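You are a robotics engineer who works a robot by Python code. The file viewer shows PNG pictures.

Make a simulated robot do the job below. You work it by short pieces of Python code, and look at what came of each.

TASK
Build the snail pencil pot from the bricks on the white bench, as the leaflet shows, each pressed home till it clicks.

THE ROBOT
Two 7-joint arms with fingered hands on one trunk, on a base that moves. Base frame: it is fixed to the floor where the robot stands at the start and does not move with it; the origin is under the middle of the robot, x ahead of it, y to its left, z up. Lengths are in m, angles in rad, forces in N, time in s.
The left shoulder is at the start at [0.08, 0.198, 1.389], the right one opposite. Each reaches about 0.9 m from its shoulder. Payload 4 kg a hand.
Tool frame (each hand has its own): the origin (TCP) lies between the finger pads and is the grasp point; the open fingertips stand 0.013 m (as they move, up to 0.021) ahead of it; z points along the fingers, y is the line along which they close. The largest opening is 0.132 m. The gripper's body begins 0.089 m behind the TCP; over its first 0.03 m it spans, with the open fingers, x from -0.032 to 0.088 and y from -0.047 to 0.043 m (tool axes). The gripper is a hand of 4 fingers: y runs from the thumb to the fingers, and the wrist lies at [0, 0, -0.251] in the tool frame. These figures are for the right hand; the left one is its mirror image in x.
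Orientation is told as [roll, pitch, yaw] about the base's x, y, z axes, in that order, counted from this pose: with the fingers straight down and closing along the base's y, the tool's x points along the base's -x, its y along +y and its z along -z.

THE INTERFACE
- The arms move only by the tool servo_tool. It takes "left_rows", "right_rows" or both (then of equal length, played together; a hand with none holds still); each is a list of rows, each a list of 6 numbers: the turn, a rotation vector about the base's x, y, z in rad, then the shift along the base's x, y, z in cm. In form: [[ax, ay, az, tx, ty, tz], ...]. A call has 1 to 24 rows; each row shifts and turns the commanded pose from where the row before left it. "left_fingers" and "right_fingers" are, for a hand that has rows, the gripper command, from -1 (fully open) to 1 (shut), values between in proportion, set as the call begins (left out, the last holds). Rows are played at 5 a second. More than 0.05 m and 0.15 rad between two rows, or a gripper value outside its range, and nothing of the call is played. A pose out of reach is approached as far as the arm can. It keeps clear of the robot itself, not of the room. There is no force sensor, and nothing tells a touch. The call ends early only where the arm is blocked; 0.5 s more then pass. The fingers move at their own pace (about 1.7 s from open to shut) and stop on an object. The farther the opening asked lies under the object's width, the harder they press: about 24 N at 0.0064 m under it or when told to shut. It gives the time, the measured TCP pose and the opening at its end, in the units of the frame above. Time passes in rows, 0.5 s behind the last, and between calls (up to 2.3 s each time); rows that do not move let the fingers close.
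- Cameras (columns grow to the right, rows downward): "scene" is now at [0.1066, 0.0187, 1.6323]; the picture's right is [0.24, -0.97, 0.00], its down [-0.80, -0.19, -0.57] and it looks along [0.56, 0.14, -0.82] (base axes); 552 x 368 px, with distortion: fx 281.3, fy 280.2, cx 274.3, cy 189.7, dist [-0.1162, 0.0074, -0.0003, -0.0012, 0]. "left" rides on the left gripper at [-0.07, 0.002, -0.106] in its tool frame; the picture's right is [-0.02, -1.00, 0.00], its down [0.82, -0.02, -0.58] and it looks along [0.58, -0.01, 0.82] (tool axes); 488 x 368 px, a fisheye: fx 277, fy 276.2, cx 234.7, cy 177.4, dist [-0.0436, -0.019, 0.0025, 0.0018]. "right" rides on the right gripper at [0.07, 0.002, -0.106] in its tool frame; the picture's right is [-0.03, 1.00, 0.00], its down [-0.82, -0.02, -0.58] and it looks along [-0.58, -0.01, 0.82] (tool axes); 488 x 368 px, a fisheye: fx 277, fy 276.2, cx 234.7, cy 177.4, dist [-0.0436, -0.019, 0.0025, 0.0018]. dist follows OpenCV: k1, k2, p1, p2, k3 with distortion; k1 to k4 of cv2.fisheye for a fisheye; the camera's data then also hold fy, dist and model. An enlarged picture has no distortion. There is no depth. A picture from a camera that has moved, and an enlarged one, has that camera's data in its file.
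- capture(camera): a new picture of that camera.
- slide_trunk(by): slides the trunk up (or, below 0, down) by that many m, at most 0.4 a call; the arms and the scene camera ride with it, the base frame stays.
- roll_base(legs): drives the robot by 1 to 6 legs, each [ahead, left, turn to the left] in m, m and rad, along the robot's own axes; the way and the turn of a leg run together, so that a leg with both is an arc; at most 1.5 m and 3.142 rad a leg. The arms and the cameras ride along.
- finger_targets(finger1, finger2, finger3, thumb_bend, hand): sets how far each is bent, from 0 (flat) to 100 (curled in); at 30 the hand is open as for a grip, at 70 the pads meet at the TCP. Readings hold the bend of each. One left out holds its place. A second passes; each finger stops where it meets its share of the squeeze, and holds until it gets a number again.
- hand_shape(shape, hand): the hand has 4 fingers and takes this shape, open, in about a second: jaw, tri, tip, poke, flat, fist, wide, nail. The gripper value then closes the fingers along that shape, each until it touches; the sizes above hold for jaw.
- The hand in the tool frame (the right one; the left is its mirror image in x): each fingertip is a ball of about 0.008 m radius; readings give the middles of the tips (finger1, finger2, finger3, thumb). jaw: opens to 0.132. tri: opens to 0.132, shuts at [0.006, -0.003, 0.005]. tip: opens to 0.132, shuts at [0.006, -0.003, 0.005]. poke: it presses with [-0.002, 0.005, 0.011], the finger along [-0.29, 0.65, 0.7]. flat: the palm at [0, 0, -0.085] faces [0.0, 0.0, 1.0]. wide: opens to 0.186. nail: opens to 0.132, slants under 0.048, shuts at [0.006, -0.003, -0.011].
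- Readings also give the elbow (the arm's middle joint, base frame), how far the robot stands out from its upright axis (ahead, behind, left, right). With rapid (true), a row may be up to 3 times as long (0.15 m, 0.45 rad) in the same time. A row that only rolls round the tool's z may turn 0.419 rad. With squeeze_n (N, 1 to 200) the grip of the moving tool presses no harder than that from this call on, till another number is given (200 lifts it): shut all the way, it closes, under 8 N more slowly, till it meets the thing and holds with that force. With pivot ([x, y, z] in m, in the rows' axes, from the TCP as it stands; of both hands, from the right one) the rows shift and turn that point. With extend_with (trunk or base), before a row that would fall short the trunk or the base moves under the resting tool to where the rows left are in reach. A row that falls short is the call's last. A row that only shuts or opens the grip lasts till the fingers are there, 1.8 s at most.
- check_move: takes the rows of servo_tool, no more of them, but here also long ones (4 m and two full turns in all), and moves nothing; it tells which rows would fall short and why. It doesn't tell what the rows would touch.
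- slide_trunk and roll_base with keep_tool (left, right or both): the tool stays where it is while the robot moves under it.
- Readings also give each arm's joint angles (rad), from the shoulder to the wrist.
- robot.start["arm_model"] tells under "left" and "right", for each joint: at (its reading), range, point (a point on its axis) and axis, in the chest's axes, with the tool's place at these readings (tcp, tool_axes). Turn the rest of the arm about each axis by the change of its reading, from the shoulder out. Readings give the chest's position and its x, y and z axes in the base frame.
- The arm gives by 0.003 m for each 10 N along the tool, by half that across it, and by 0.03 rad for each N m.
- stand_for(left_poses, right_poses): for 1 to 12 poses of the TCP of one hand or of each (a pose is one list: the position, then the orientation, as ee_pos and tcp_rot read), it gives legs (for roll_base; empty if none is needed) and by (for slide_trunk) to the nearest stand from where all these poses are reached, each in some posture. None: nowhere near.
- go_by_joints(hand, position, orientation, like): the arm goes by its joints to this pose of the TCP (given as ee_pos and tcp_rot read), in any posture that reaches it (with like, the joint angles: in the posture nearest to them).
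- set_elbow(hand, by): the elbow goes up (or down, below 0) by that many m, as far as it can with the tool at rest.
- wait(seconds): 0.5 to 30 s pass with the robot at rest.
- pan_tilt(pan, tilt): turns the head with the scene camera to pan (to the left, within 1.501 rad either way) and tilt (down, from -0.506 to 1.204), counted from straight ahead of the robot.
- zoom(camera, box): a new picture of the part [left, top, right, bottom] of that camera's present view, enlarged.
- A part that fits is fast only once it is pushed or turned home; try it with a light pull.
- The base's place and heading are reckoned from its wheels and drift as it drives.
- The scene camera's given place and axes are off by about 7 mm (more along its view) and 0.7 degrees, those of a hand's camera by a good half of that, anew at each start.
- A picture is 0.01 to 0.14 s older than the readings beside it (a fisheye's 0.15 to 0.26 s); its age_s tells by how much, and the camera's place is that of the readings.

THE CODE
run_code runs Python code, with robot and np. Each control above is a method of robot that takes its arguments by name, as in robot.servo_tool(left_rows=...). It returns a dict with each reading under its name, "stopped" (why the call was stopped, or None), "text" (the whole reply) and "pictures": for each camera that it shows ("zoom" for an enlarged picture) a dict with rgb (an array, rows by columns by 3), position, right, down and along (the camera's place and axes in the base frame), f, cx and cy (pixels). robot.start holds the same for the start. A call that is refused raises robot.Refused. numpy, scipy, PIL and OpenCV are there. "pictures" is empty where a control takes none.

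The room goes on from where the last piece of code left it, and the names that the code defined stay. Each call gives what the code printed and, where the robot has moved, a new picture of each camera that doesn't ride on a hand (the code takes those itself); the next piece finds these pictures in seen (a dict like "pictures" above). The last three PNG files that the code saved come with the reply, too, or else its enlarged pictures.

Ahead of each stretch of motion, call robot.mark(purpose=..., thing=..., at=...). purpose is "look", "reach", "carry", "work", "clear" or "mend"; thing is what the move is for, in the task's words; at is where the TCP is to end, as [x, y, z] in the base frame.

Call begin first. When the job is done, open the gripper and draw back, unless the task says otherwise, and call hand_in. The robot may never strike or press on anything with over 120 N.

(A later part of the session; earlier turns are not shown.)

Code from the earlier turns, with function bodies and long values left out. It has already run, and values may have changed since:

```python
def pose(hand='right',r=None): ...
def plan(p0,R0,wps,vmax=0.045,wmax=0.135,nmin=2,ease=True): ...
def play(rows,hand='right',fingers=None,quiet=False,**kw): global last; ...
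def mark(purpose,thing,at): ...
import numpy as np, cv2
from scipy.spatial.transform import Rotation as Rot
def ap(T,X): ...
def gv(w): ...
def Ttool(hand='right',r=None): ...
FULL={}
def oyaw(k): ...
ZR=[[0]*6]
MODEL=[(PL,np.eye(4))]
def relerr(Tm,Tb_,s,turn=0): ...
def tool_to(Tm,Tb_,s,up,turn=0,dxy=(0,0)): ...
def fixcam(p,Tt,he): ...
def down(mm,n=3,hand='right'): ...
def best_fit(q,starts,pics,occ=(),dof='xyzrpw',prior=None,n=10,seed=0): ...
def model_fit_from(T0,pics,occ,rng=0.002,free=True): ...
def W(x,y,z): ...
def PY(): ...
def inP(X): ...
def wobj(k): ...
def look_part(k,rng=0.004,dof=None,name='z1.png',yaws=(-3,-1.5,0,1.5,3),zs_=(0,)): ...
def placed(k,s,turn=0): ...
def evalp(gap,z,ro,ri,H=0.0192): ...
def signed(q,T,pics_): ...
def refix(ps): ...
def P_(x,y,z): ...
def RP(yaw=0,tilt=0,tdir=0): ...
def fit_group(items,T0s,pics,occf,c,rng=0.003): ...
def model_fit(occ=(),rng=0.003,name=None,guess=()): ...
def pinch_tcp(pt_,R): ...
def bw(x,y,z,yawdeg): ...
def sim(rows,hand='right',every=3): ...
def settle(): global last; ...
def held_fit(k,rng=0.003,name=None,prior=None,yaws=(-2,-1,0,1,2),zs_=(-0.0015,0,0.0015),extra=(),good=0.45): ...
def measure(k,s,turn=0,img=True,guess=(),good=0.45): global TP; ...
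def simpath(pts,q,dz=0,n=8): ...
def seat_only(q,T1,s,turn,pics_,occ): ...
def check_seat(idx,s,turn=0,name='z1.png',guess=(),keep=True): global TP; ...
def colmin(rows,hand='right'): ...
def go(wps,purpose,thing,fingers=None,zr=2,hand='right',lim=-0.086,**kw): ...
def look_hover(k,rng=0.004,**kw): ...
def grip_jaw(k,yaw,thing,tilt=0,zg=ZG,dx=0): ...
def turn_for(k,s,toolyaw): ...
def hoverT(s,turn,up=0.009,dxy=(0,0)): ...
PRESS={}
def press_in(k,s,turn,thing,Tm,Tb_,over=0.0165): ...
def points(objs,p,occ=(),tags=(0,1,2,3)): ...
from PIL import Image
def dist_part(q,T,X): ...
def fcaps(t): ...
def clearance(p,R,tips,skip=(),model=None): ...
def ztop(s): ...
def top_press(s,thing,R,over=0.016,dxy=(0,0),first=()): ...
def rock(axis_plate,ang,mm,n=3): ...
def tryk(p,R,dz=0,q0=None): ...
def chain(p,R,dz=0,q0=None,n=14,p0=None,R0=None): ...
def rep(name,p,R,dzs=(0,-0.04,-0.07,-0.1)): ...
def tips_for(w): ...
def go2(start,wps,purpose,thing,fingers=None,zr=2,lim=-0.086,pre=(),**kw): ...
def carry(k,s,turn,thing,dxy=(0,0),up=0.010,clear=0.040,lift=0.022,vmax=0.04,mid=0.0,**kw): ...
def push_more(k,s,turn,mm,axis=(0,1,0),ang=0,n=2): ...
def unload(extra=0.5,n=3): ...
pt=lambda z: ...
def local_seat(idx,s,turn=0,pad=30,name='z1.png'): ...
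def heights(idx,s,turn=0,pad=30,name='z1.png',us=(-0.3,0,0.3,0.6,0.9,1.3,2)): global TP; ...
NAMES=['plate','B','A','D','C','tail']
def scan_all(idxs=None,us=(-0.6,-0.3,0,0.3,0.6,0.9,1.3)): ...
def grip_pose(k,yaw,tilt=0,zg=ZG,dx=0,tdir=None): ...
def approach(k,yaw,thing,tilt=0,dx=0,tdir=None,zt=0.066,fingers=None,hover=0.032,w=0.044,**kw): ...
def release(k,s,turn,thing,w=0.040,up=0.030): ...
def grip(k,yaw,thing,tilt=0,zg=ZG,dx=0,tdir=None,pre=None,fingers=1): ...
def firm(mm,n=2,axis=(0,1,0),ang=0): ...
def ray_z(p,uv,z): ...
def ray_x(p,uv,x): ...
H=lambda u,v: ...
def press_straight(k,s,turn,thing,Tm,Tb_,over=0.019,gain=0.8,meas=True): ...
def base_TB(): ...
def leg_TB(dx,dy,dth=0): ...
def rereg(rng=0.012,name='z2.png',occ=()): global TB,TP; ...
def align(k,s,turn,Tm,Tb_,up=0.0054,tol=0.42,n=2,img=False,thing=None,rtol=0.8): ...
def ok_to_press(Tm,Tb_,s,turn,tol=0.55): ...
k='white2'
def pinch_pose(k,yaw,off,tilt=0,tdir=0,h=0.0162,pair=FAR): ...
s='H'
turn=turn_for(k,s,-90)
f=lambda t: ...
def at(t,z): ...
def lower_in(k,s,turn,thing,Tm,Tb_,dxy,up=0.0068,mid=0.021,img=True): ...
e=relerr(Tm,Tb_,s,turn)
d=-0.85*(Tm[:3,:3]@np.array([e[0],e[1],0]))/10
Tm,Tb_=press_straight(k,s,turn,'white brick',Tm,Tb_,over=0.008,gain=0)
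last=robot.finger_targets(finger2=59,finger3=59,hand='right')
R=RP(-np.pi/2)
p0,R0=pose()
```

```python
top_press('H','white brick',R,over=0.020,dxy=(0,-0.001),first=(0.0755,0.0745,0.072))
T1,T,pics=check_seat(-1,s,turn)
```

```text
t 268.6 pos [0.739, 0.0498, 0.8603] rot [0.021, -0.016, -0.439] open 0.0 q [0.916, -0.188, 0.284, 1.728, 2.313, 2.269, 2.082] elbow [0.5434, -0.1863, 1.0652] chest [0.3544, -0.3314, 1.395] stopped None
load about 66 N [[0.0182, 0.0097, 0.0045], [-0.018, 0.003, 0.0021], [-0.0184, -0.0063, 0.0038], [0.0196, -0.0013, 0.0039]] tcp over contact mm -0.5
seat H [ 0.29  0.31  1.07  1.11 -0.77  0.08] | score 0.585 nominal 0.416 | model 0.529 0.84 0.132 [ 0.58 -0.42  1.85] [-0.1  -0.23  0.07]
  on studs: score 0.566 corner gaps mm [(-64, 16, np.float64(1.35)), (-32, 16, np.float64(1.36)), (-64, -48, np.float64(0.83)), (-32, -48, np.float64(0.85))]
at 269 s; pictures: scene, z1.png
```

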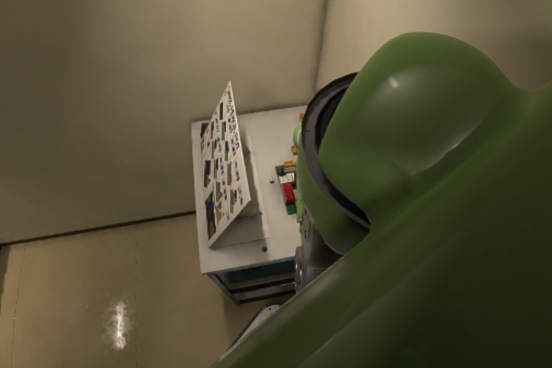

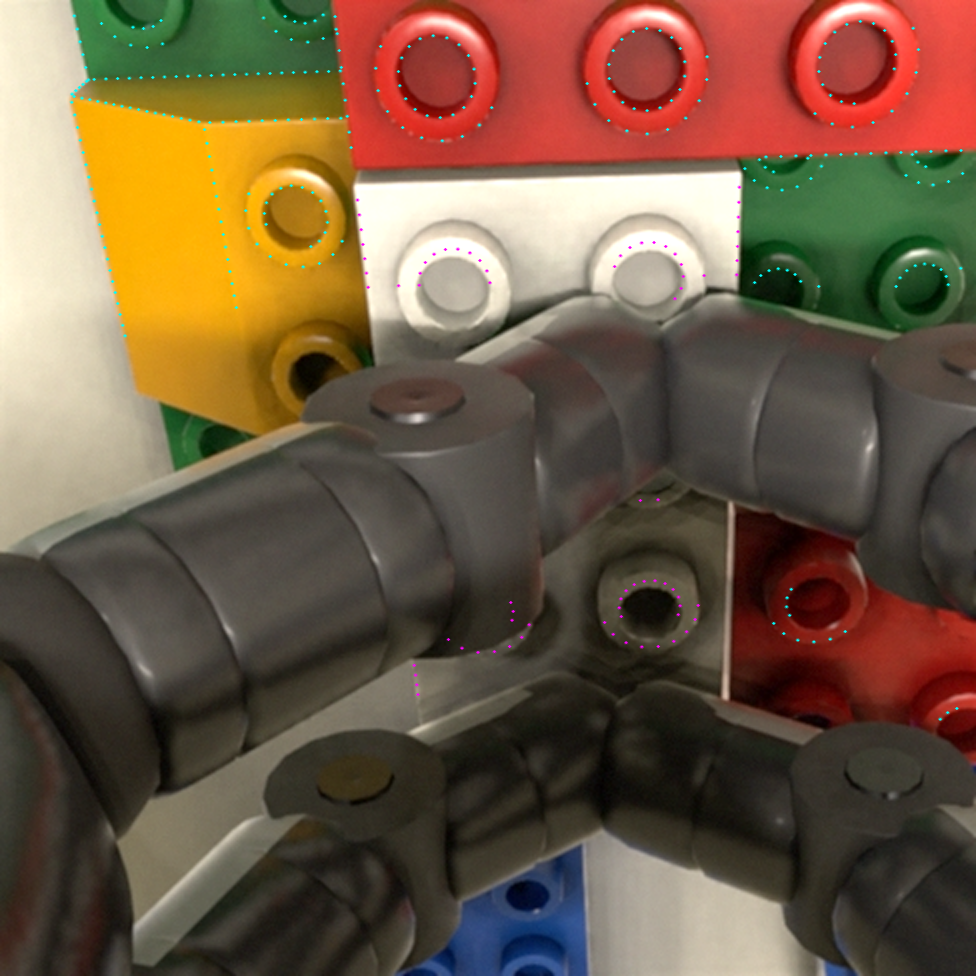

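```python
z0=pose()[0][2]; play(rock([1,0,0],-0.055,2.0,3)+ZR*2); PRESS['defl']+=0.002-(z0-pose()[0][2]); print('load',PRESS['defl']*1000/0.3,last['right_fingertips'])
T1,T,pics=check_seat(-1,s,turn)
```

```text
t 270.1 pos [0.7369, 0.0498, 0.8589] rot [0.026, -0.057, -0.436] open 0.0 q [0.883, -0.197, 0.279, 1.738, 2.286, 2.243, 2.119] elbow [0.5439, -0.188, 1.0649] chest [0.3541, -0.3317, 1.395] stopped None
load 67.73990667974572 [[0.0182, 0.0097, 0.0045], [-0.0182, 0.0043, 0.0015], [-0.0184, -0.0063, 0.0038], [0.0186, -0.0011, 0.0028]]
seat H [-0.    0.32  0.63  0.21  0.03 -0.12] | score 0.585 nominal 0.586 | model 0.518 0.87 0.121 [-0.65  1.21  1.12] [-0.07 -0.28  0.01]
  on studs: score 0.587 corner gaps mm [(-64, 16, np.float64(0.33)), (-32, 16, np.float64(0.28)), (-64, -48, np.float64(0.58)), (-32, -48, np.float64(0.53))]
at 270 s; pictures: scene, z1.png
```

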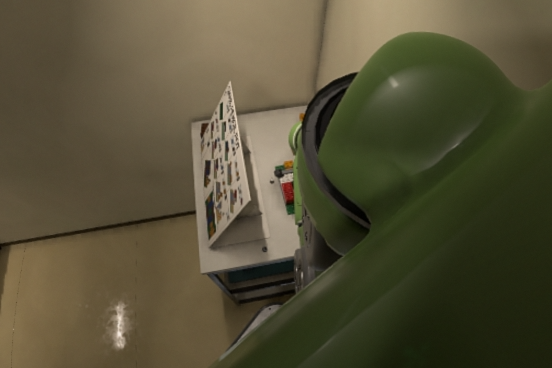

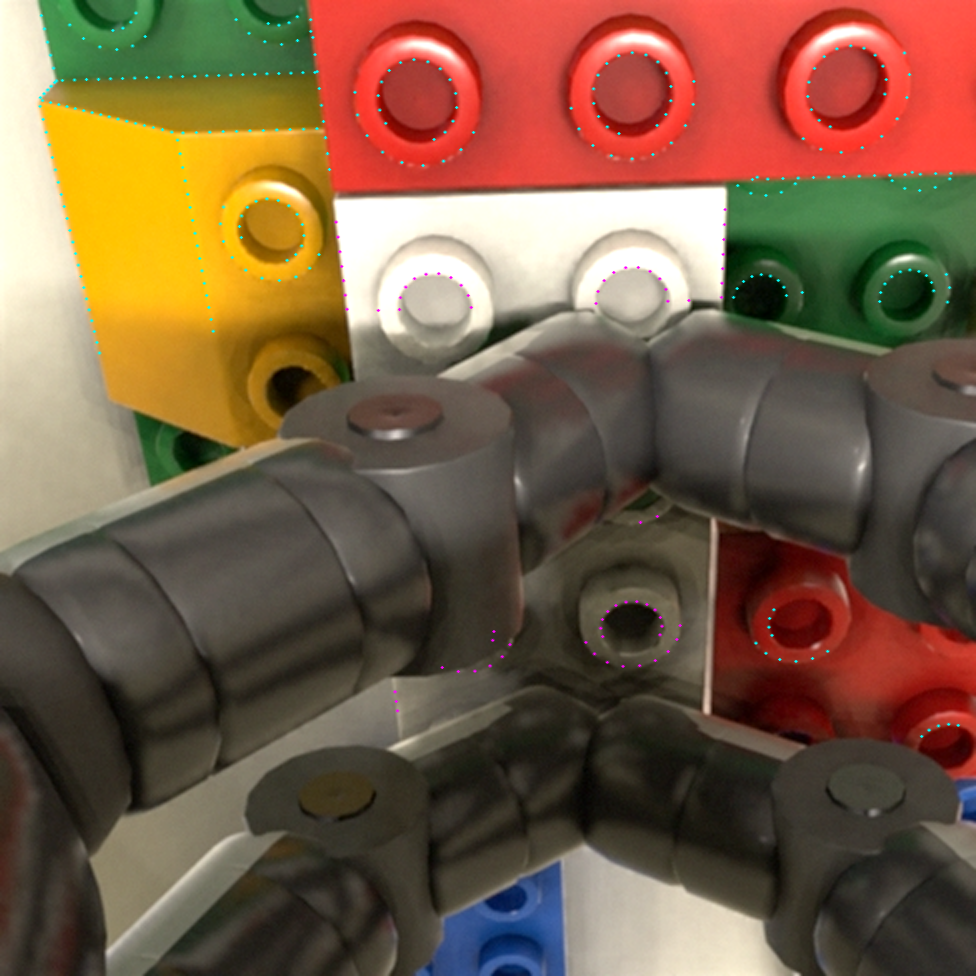

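```python
play(rock([1,0,0],0.075,0,3)+ZR,quiet=True)
mark('clear','white brick',P_(-0.048,-0.016,0.078))
play(rock([1,0,0],-0.02,-(PRESS['defl']*1000+4),3),quiet=True); play(down(-12,2)+ZR*2,fingers=gv(0.044)); print(inP(pose()[0]),last['right_fingertips'])
T1,T,pics=check_seat(-1,s,turn); scan_all([len(MODEL)-2,len(MODEL)-1])
Image.fromarray(FULL[('right',last['time'])]['rgb']).resize((976,736)).save('r.png')
```

```text
t 273.2 pos [0.7355, 0.0466, 0.8751] rot [0.001, 0.004, -0.437] open 0.043 q [0.925, -0.222, 0.342, 1.754, 2.243, 2.393, 1.993] elbow [0.5475, -0.1926, 1.0705] chest [0.3601, -0.3287, 1.3947] stopped None
[ 0.0514 -0.0353  0.076 ] [[0.0176, 0.0301, 0.0047], [-0.0182, 0.029, 0.0051], [-0.0176, -0.0301, 0.0062], [0.0186, -0.0303, 0.0053]]
seat H [-0.13  0.4   0.59  0.57  0.24 -0.12] | score 0.647 nominal 0.636 | model 0.537 0.9 0.116 [-1.26 -0.2   1.54] [-0.13 -0.12  0.01]
  on studs: score 0.642 corner gaps mm [(-64, 16, np.float64(0.12)), (-32, 16, np.float64(0.22)), (-64, -48, np.float64(-0.01)), (-32, -48, np.float64(0.08))]
G peak 0.16 mm [0.385 0.443 0.48  0.482 0.437 0.394 0.332]
H peak 0.19 mm [0.574 0.622 0.648 0.651 0.631 0.595 0.54 ]
at 273 s; pictures: scene, z1.png, r.png
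```

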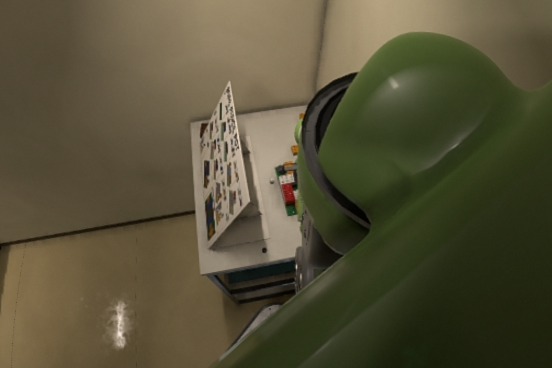

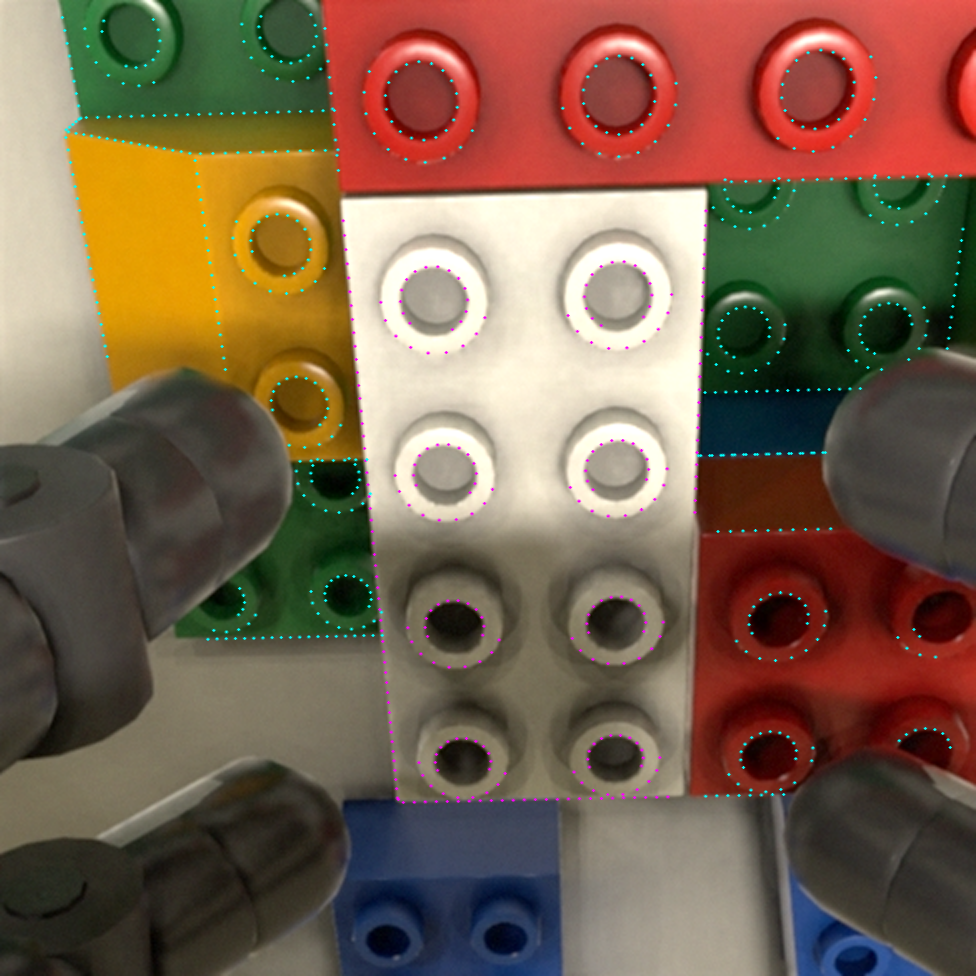

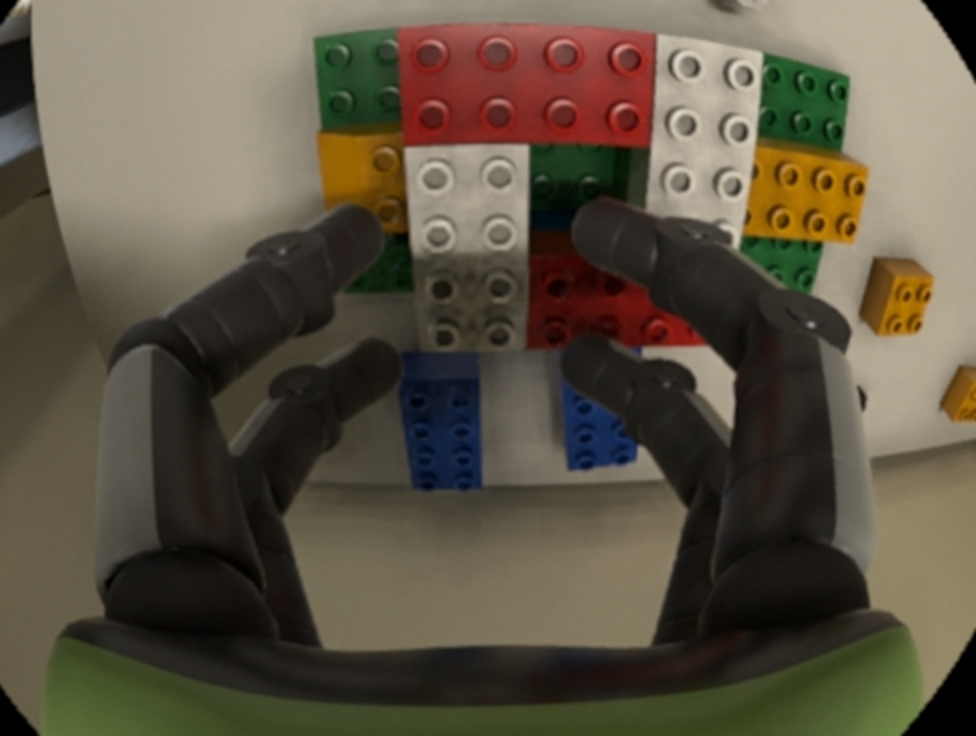

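```python
k='blue2'; yw=oyaw(k)-np.pi
g,R=grip_pose(k,yw); print(clearance(g,R,tips_for(0.043),skip=(k,)))
if go([(pose()[0]*0.35+g*0.65+[0,0,0.034],R),(g+[0,0,0.032],R)],'reach','blue brick',vmax=0.035):
    look_hover(k); look_part('blue3',name=None,dof='xyzw',zs_=(-.001,0,.001))
    print(clearance(*grip_pose(k,oyaw(k)-np.pi),tips_for(0.043),skip=(k,)))
```

```text
[('f1', 'blue3', np.float64(4.7)), ('f2', 'blue3', np.float64(8.4)), ('f3', 'M0', np.float64(70.6)), ('th', 'M0', np.float64(35.3))]
rows 4 col -0.030 ikerr 0.0000 every row is in reach
t 274.6 pos [0.8108, -0.0069, 0.8529] rot [-0.001, 0.001, -0.44] open 0.0433 q [1.196, -0.155, 0.304, 1.655, 2.321, 2.267, 1.805] elbow [0.5612, -0.1817, 1.0686] chest [0.3601, -0.3287, 1.3947] stopped None
blue2 s 0.477 inl 0.99 moved [1.95 0.19 1.1  0.   0.   0.08] [ 0.0377 -0.1277  0.0011 91.4811]
  free [-0.06 -0.02  0.05 -0.02  0.25 -0.02]
blue3 s 0.515 inl 0.99 moved [ 1.5  -0.21  1.64  0.    0.   -0.28] [ 0.1022 -0.1143  0.0016 98.7336]
  free [ 0.1   0.05  0.    0.1  -0.3   0.02]
[('f1', 'blue3', np.float64(4.0)), ('f2', 'blue3', np.float64(7.5)), ('f3', 'M0', np.float64(72.5)), ('th', 'M0', np.float64(37.2))]
at 275 s; pictures: scene, z1.png
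```

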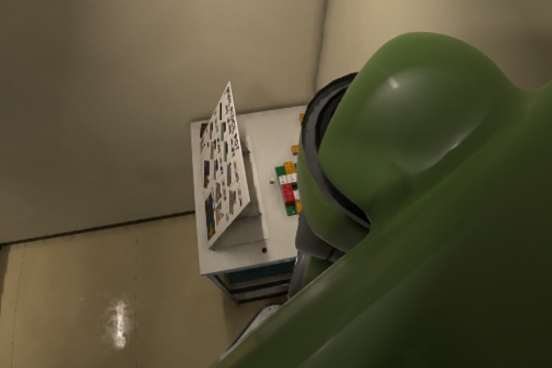

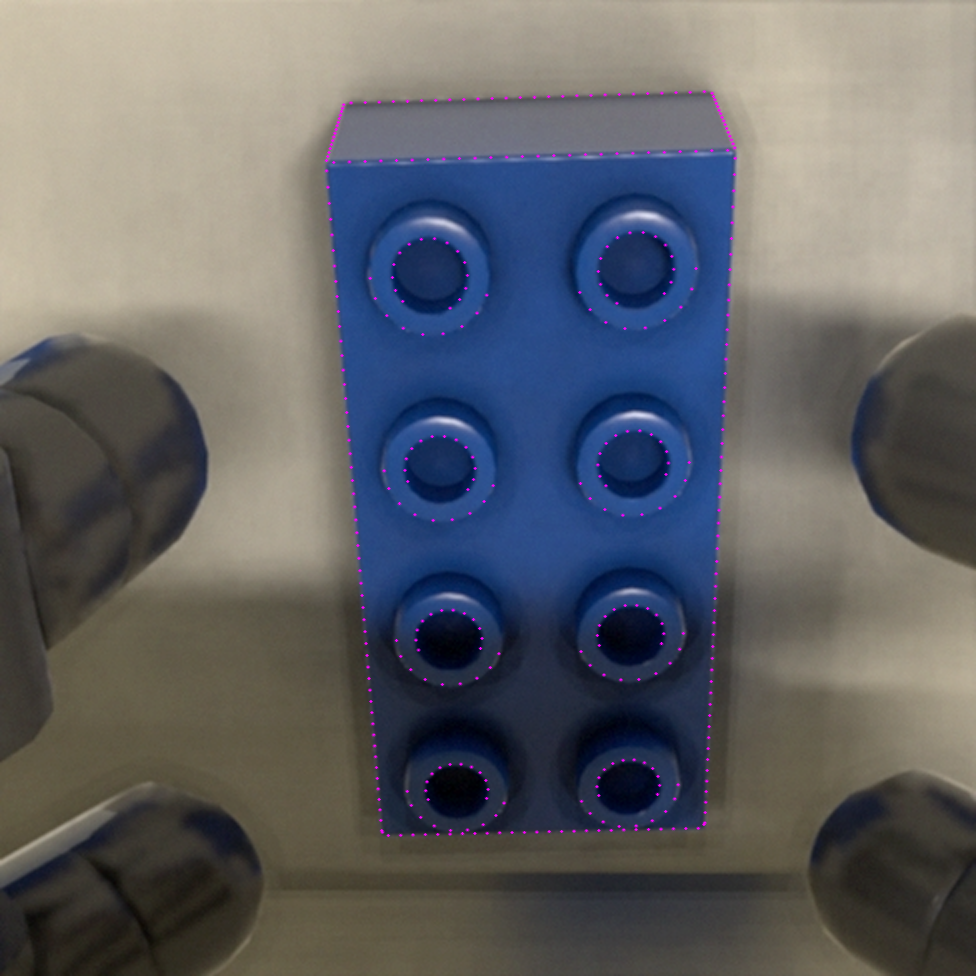

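```python
if grip(k,oyaw(k)-np.pi,'blue brick'):
    s='A2'; turn=turn_for(k,s,-90); print(turn)
    Tm,Tb_,pics=carry(k,s,turn,'blue brick',up=0.0085,clear=0.018,lift=0.048,mid=0.002)
```

```text
rows 2 col -0.013 ikerr 0.0000 every row is in reach
t 275.5 pos [0.8112, -0.0063, 0.8188] rot [0.002, -0.003, -0.431] open 0.0433 q [1.197, -0.12, 0.229, 1.6, 2.417, 2.112, 1.892] elbow [0.5613, -0.1832, 1.0643] chest [0.3607, -0.3285, 1.3947] stopped None
opening 0.0281 [[0.0185, 0.0222, 0.0053], [-0.0175, 0.0221, 0.0051], [-0.0176, -0.0198, 0.005], [0.0193, -0.0197, 0.0041]]
held blue2 s 0.490 inl 0.95 rms 0.123 | in tool mm [ 0.55  0.54 21.19] tilt 0.6
0
[[0.037, -0.126, 0.068], [0.039, -0.112, 0.074], [0.042, -0.071, 0.091], [0.046, -0.021, 0.089], [0.048, -0.002, 0.081], [0.048, -0.002, 0.074]]
rows 6 col -0.039 ikerr 0.0000 every row is in reach
t 278.3 pos [0.7047, 0.0572, 0.8735] rot [0.004, -0.008, -0.431] open 0.0281 q [0.819, -0.241, 0.318, 1.799, 2.238, 2.382, 2.096] elbow [0.5369, -0.1963, 1.0695] chest [0.3601, -0.3286, 1.3947] stopped None
held blue2 s 0.628 inl 1.0 rms 0.091 | in tool mm [ 0.71  0.97 19.22] tilt 0.7
model s 0.488 n 1474 inl 0.9 rms 0.126 moved [-0.49  0.5   0.56] [ 0.05 -0.03 -0.1 ]
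off slot (plate axes) mm,deg [ 0.4  -1.04 10.06 -0.47  0.6   0.44]
at 278 s; pictures: scene, z3.png, z1.png, z2.png
```

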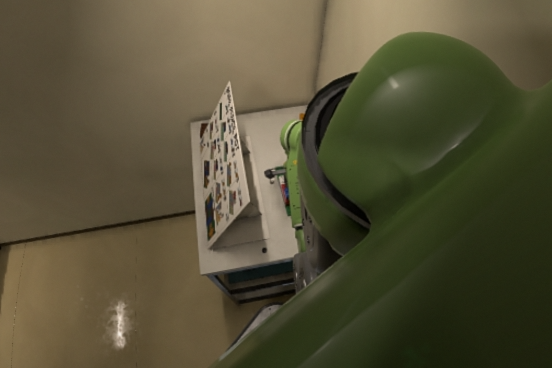

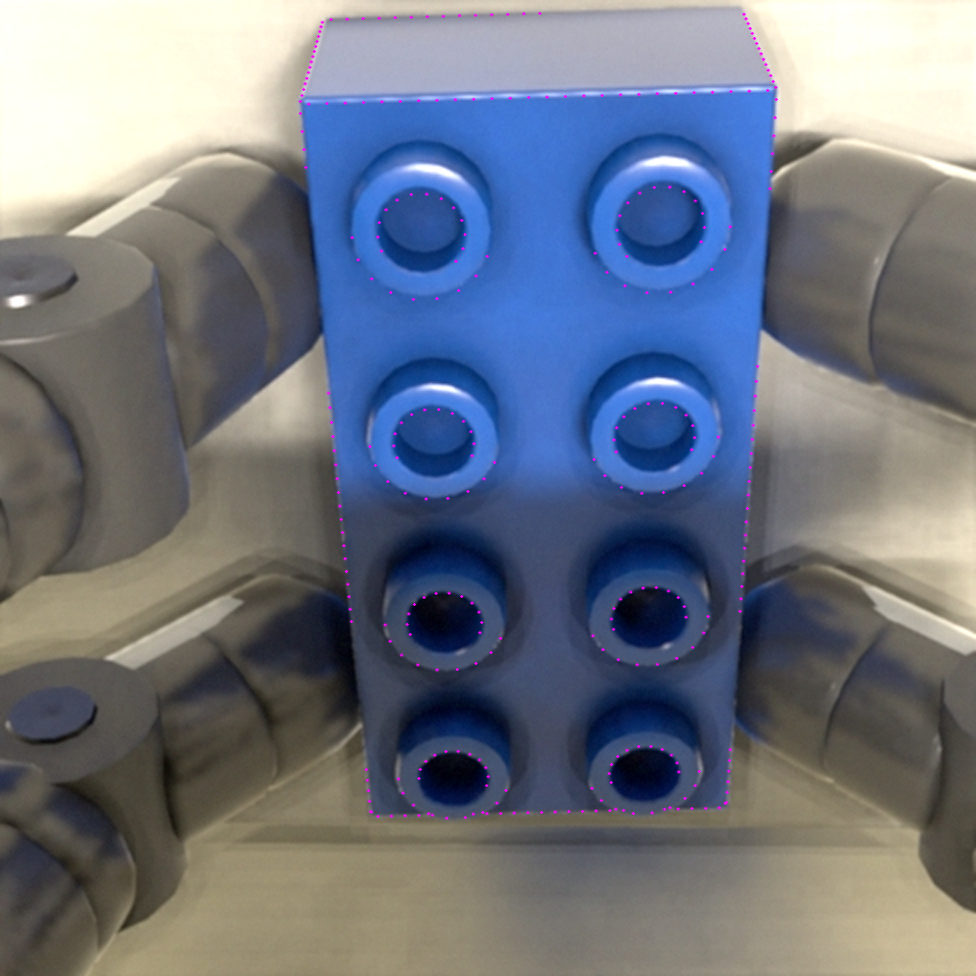

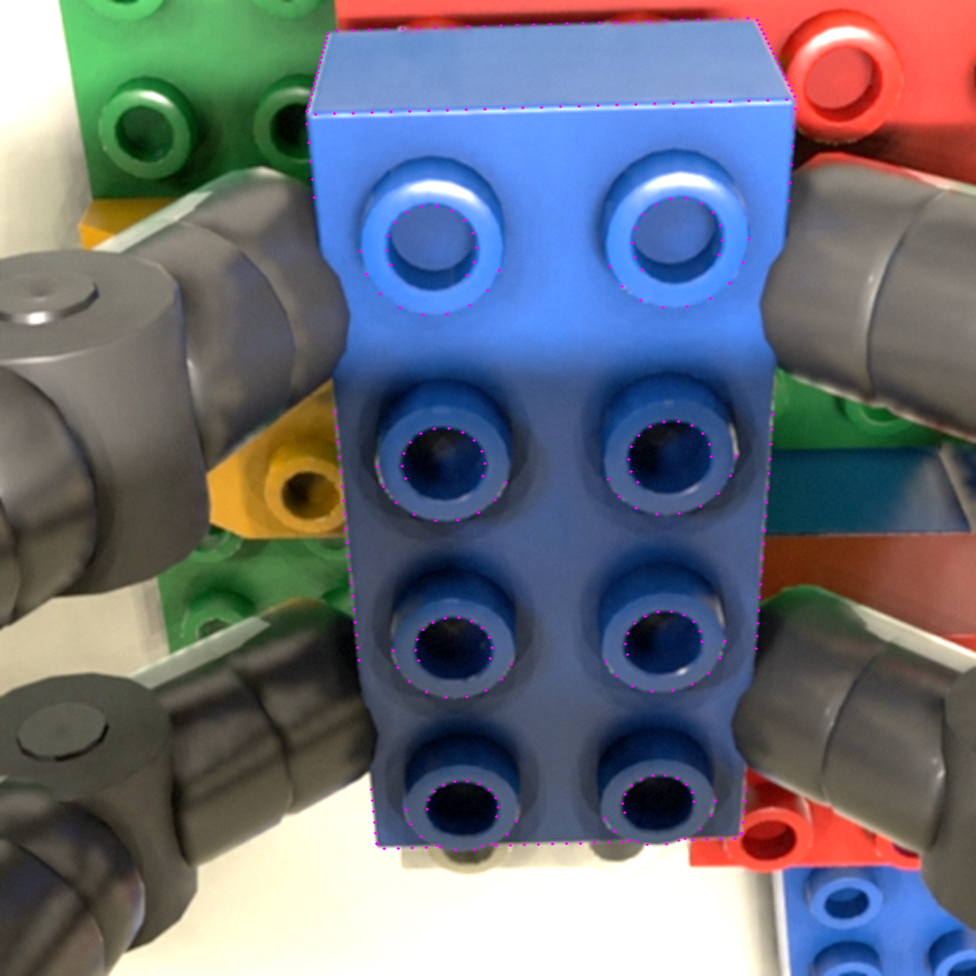

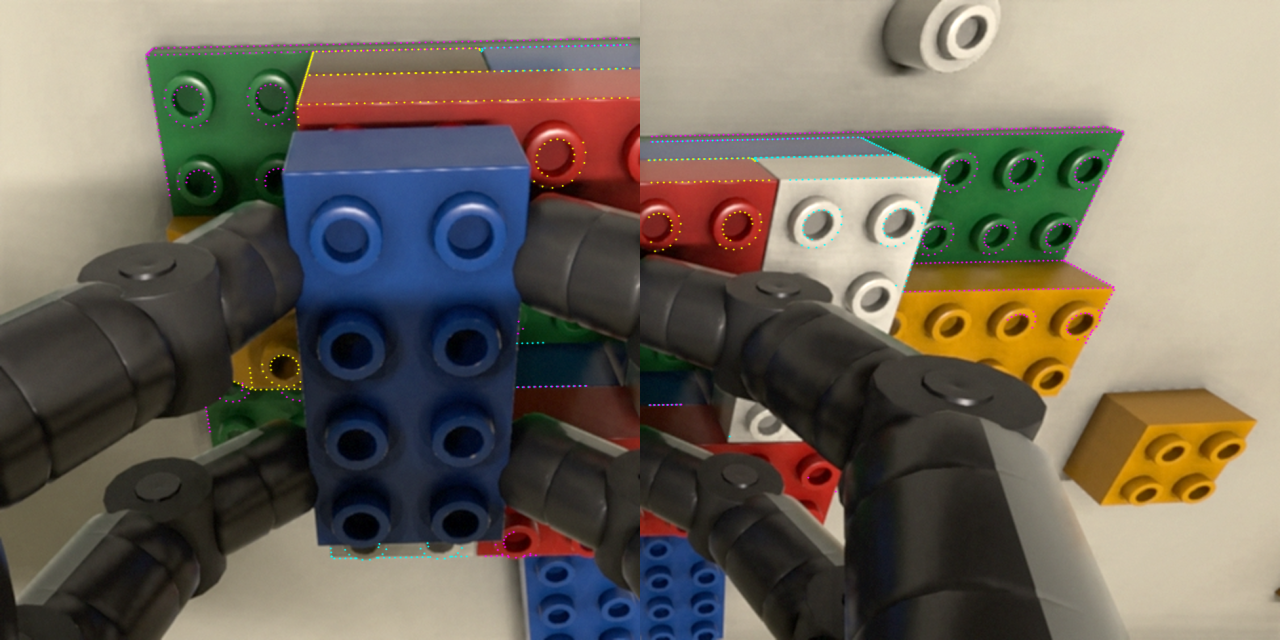

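```python
def seat(k,s,turn,thing,Tm,Tb_,over=0.021,tol=0.75,gain=0.45):
    Tm,Tb_=align(k,s,turn,Tm,Tb_,n=1)
    if not ok_to_press(Tm,Tb_,s,turn,tol): print('NOT PRESSED'); return Tm,Tb_
    return press_straight(k,s,turn,thing,Tm,Tb_,over=over,gain=gain)
Tm,Tb_=seat(k,s,turn,'blue brick',Tm,Tb_)
```

```text
held blue2 s 0.616 inl 0.99 rms 0.088 | in tool mm [ 0.67  0.95 19.18] tilt 0.72
model s 0.487 n 1504 inl 0.9 rms 0.128 moved [0.22 0.21 1.78] [-0.09  0.1  -0.  ]
off slot (plate axes) mm,deg [ 0.44  0.14  5.2  -0.34  0.47  0.43]
t 281.5 pos [0.7036, 0.0584, 0.8615] rot [0.02, -0.012, -0.435] open 0.0308 q [0.815, -0.218, 0.269, 1.78, 2.302, 2.288, 2.166] elbow [0.5386, -0.1956, 1.0637] chest [0.3543, -0.3336, 1.3949] stopped None
load about 59 N [[0.0182, 0.0201, 0.0042], [-0.0181, 0.0194, 0.004], [-0.0175, -0.0199, 0.0034], [0.0183, -0.0199, 0.0042]]
held blue2 s 0.625 inl 0.97 rms 0.081 | in tool mm [ 0.79  0.04 16.62] tilt 0.31
model s 0.498 n 1585 inl 0.93 rms 0.117 moved [0.14 0.02 0.96] [-0.17  0.04  0.03]
off slot (plate axes) mm,deg [-0.07  0.11  0.25 -0.1  -0.18  0.09]
  on studs: score 0.618 corner gaps mm [(-32, -16, np.float64(0.34)), (-64, -16, np.float64(0.13)), (-32, 48, np.float64(0.09)), (-64, 48, np.float64(-0.11))]
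at 282 s; pictures: scene, z1.png, z2.png
```

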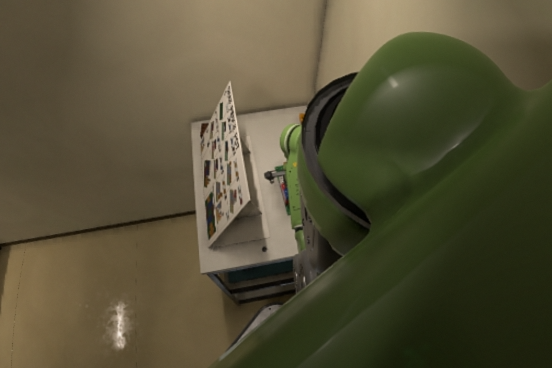

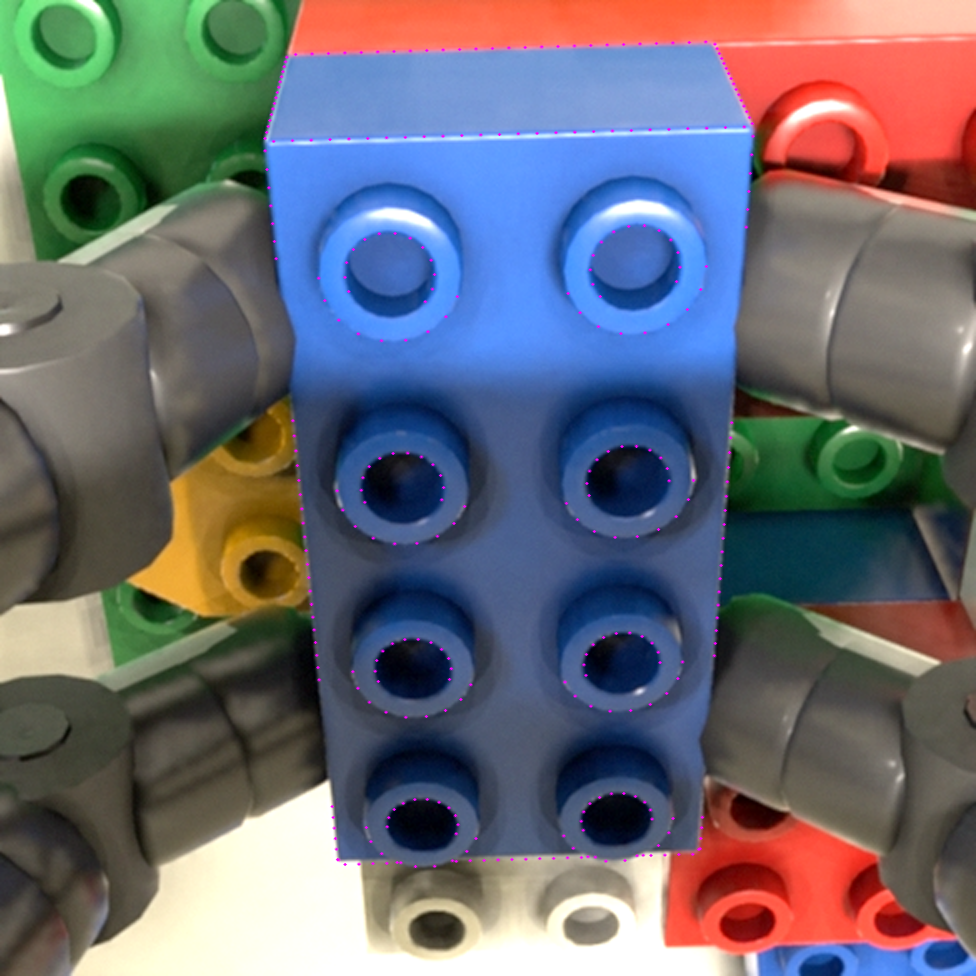

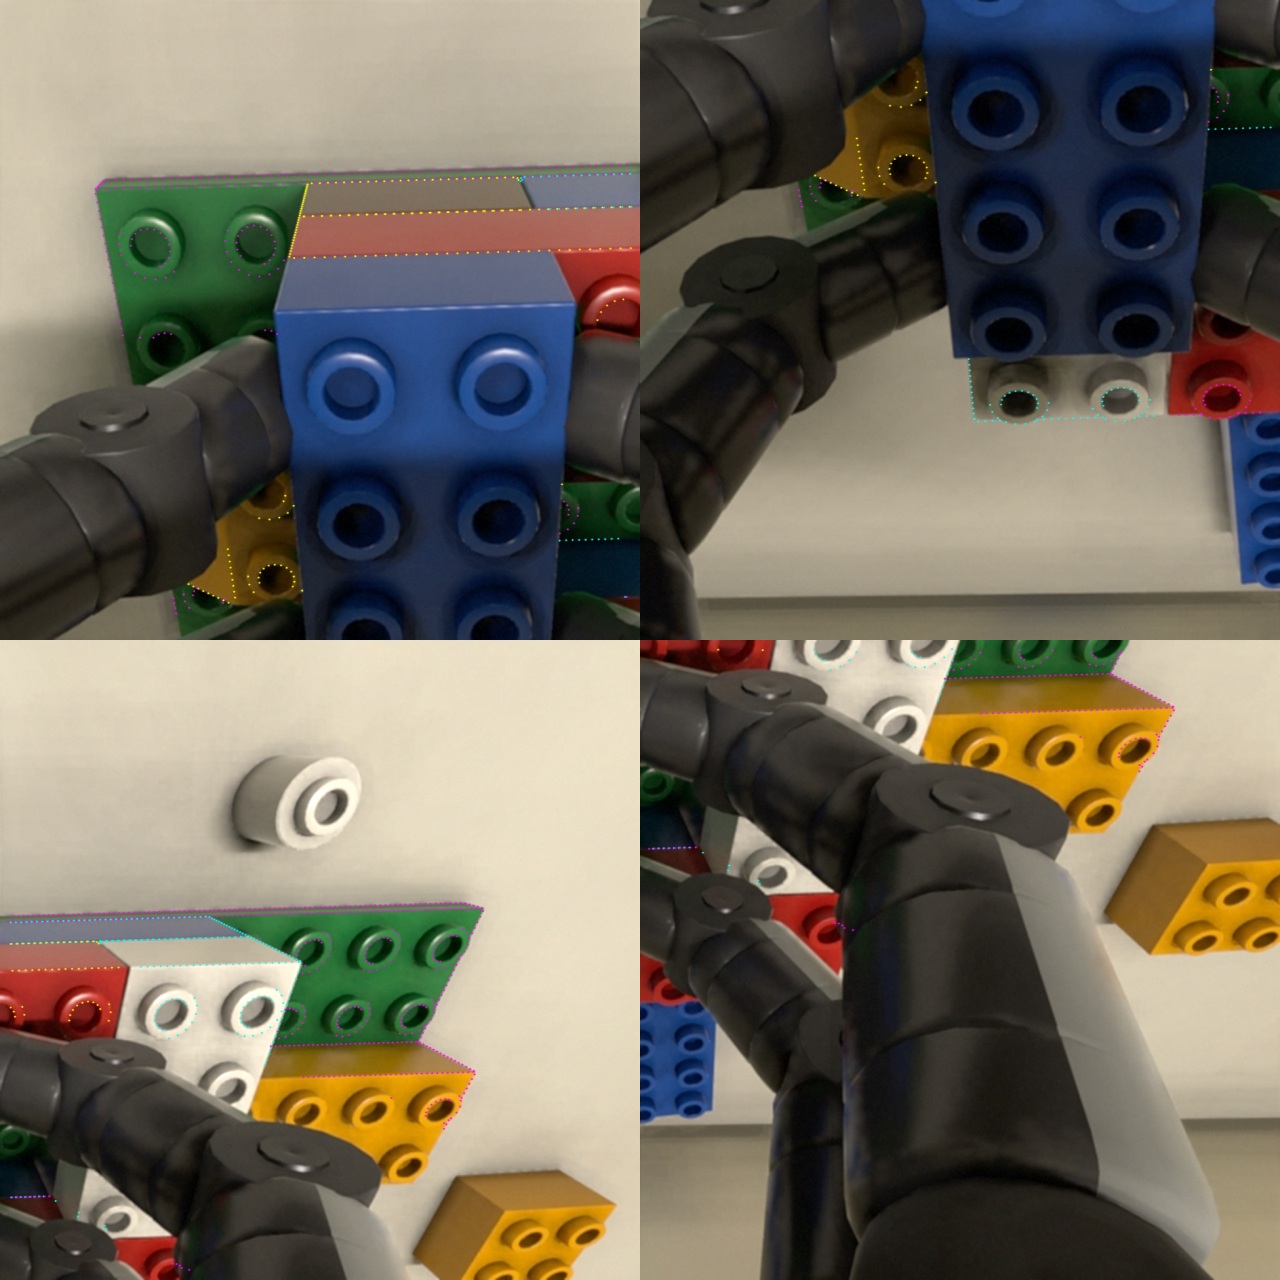

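```python
firm(3)
release(k,s,turn,'blue brick',w=0.044,up=0.030)
T1,T,pics=check_seat(-1,s,turn); scan_all([len(MODEL)-1])
sc=robot.zoom(camera='scene',box=[175,70,265,160])['pictures']['zoom']; Image.fromarray((255*(sc['rgb']/255.)**0.7).astype(np.uint8)).resize((1104,736)).save('s.png')
Image.fromarray((255*(robot.capture(camera='left')['pictures']['left']['rgb']/255.)**0.7).astype(np.uint8)).resize((976,736)).save('l.png')
print(last['left_ee_pos'],last['left_tcp_rot'],last['left_joint angles'],last['left_elbow'])
```

```text
load 68 [0.3545, -0.3343, 1.396]
tips y [ 0.0335  0.0301 -0.0296 -0.03  ]
t 285.9 pos [0.7044, 0.0582, 0.8913] rot [0.005, -0.014, -0.434] open 0.0433 q [0.808, -0.262, 0.375, 1.817, 2.157, 2.484, 2.028] elbow [0.5391, -0.1914, 1.0703] chest [0.3593, -0.3273, 1.3944] stopped None
[ 0.048  -0.0023  0.0922]
seat A2 [ 0.03  0.13  0.42 -0.22 -0.06  0.16] | score 0.565 nominal 0.561 | model 0.475 0.93 0.128 [ 0.54 -1.59 -0.32] [ 0.05 -0.05 -0.03]
  on studs: score 0.564 corner gaps mm [(-32, -16, np.float64(0.44)), (-64, -16, np.float64(0.45)), (-32, 48, np.float64(0.02)), (-64, 48, np.float64(0.04))]
A2 peak -0.13 mm [0.507 0.528 0.529 0.511 0.489 0.469 0.44 ]
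[-0.2336, -0.1445, 0.9509] [-0.002, -0.003, 2.683] [0.955, -0.258, 1.133, 0.979, 0.876, -2.349, 2.363] [0.0486, -0.2578, 1.1519]
at 286 s; pictures: scene, z1.png, s.png, l.png
```

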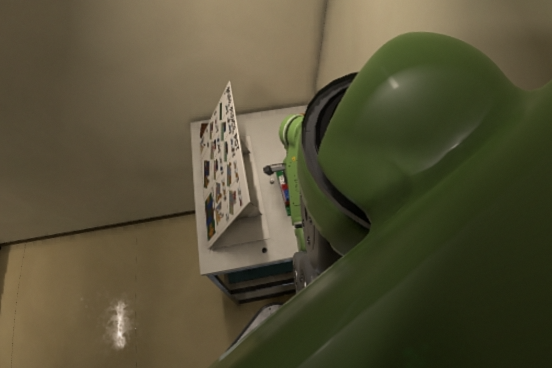

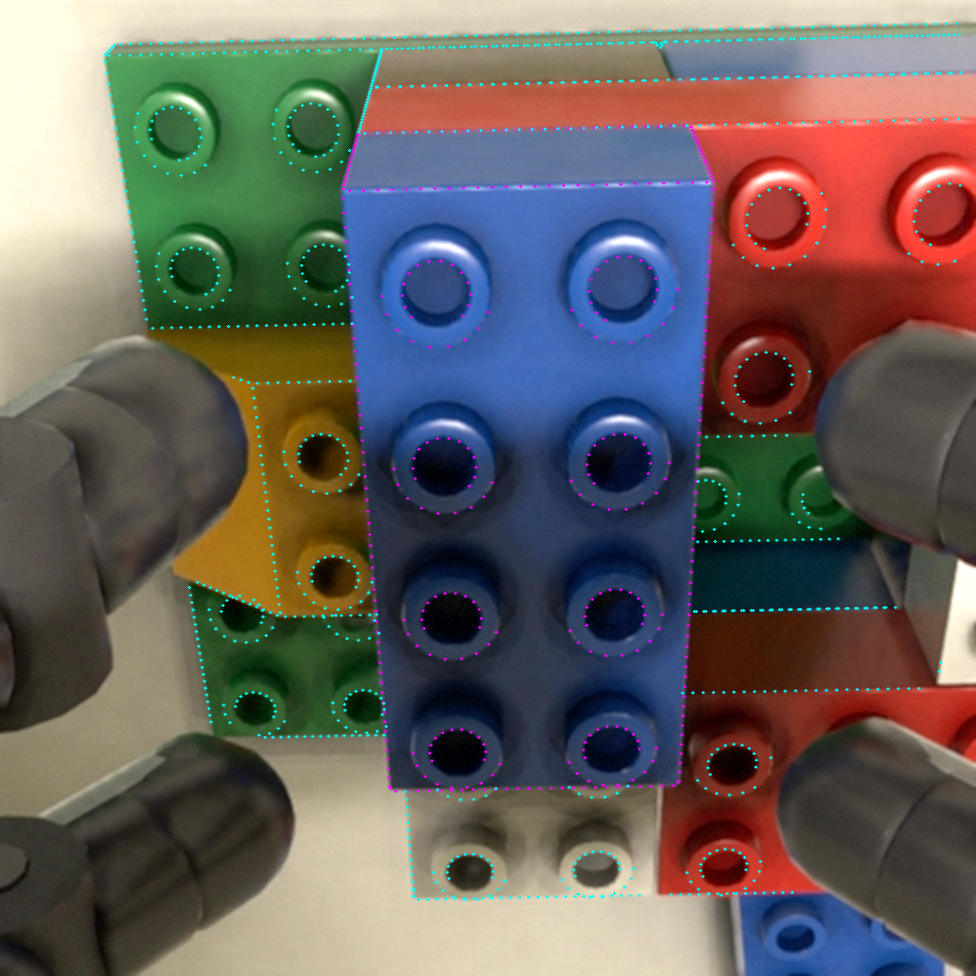

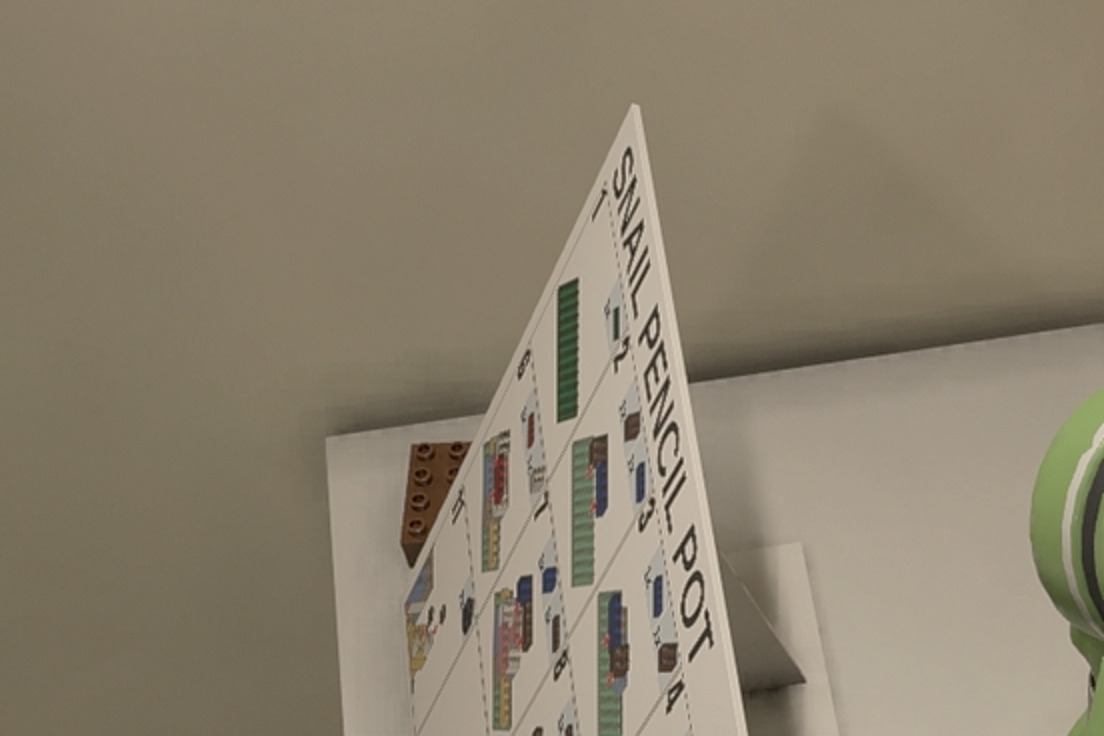

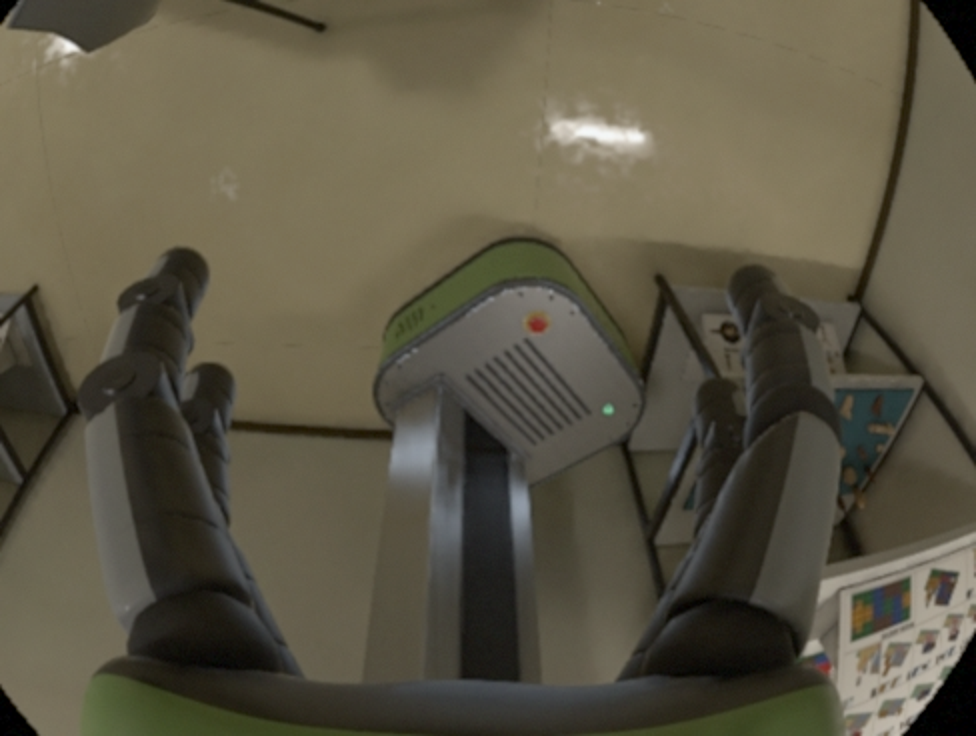

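```python
import cv2
for n,uv,z in [('base far-back',(803,543),0.001),('gusset2 foot',(805,683),0.001),('bench far-front',(327,437),0),('bench far edge',(1000,338),0),('brown3 stud',(426,451),.0231),('brown3 stud',(419,526),.0231),('leaflet far-front',(407,612),0.0)]:
    print(n,ray_z(sc,H(*uv),z).round(4))
print('top far corner',ray_z(sc,H(636,104),0.264).round(4))
pL=robot.capture(camera='left')['pictures']['left']
def fish_ray(p,uv):
    K=np.array([[p['f'],0,p['cx']],[0,p['fy'],p['cy']],[0,0,1.]]); x=cv2.fisheye.undistortPoints(np.array([[uv]],float),K,np.array(p['dist'],float))[0,0]
    return np.array(p['along'])+np.array(p['right'])*x[0]+np.array(p['down'])*x[1]
def floor_pt(p,uv,z=0):
    d=fish_ray(p,uv); o=np.array(p['position']); return o+d*(z-o[2])/d[2]
for n,uv in [('tripod foot',(322,27)),('tripod leg',(235,0)),('far wall foot',(913,20)),('far wall foot',(900,130)),('far wall foot',(862,295)),('bench leg',(658,277)),('right wall foot',(240,427)),('right wall foot',(385,435)),('shelf foot',(36,288))]:
    print(n,inP(floor_pt(pL,H(*uv))).round(3))
x,y,h=last['robot x, y, heading']; Rb=Rot.from_euler('z',h).as_matrix()
for n,uv,z in [('b',(520,238),0.03),('b',(470,262),0.03),('b',(400,310),0.03),('b',(380,345),0.03),('b',(570,260),0.03),('b',(625,340),0.03),('top',(540,283),0.27),('top',(640,395),0.27),('top',(378,395),0.27)]:
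    print(n,(Rb.T@(floor_pt(pL,H(*uv),z)-[x,y,0])).round(3))
print(base_TB())
```

```text
base far-back [0.3697 0.0878 0.001 ]
gusset2 foot [0.2848 0.1003 0.001 ]
bench far-front [0.4871 0.313  0.    ]
bench far edge [ 0.4877 -0.0349  0.    ]
brown3 stud [0.4448 0.2612 0.0231]
brown3 stud [0.3972 0.268  0.0231]
leaflet far-front [0.3655 0.2812 0.    ]
top far corner [0.3695 0.1333 0.264 ]
tripod foot [-0.824  0.82  -0.799]
tripod leg [-1.004  0.905 -0.799]
far wall foot [ 0.518  1.095 -0.799]
far wall foot [ 0.51   0.777 -0.799]
far wall foot [ 0.527  0.298 -0.799]
bench leg [-0.114  0.297 -0.799]
right wall foot [-1.164 -0.189 -0.799]
right wall foot [-0.747 -0.192 -0.799]
shelf foot [-1.765  0.277 -0.799]
b [0.173 0.184 0.03 ]
b [0.06  0.205 0.03 ]
b [-0.129  0.21   0.03 ]
b [-0.227  0.171  0.03 ]
b [0.226 0.081 0.03 ]
b [ 0.218 -0.168  0.03 ]
top [0.197 0.195 0.27 ]
top [ 0.214 -0.122  0.27 ]
top [-0.17   0.191  0.27 ]
(np.float64(-0.4487696007510119), np.float64(0.13284689482849188), np.float64(0.7013862736461256))
at 286 s; pictures: none, as the robot has not moved
```

```python
pR=robot.capture(camera='right')['pictures']['right']; Tt=Ttool(); Ti=np.linalg.inv(Tt)
def tool_pt(uv,x):
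    d=Ti[:3,:3]@fish_ray(pR,H(*uv)); o=ap(Ti,np.array(pR['position'])[None])[0]; return o+d*(x-o[0])/d[0]
for n,uv,x in [('tip',(603,228),0.018),('dist joint',(695,235),0.0275),('mid joint',(810,312),0.029),('mid joint outer',(857,335),0.029),('prox outer',(873,450),0.02),('prox outer',(873,580),0.02),('base joint',(780,610),0.031),('thumb mid outer',(108,350),0.029),('thumb prox outer',(96,470),0.02)]:
    print(n,tool_pt(uv,x).round(4))
Image.fromarray((255*(pR['rgb']/255.)**0.6).astype(np.uint8)).resize((976,736)).save('r.png')
sc2=robot.zoom(camera='scene',box=[235,105,335,205])['pictures']['zoom']; Image.fromarray((255*(sc2['rgb']/255.)**0.7).astype(np.uint8)).resize((1104,736)).save('s.png')
```

```text
tip [0.018  0.0347 0.0231]
dist joint [ 0.0275  0.0492 -0.0024]
mid joint [ 0.029   0.059  -0.0369]
mid joint outer [ 0.029   0.0657 -0.044 ]
prox outer [ 0.02    0.0619 -0.062 ]
prox outer [ 0.02    0.0494 -0.0838]
base joint [ 0.031   0.0272 -0.0889]
thumb mid outer [ 0.029  -0.0586 -0.0444]
thumb prox outer [ 0.02   -0.0548 -0.0629]
at 286 s; pictures: r.png, s.png
```

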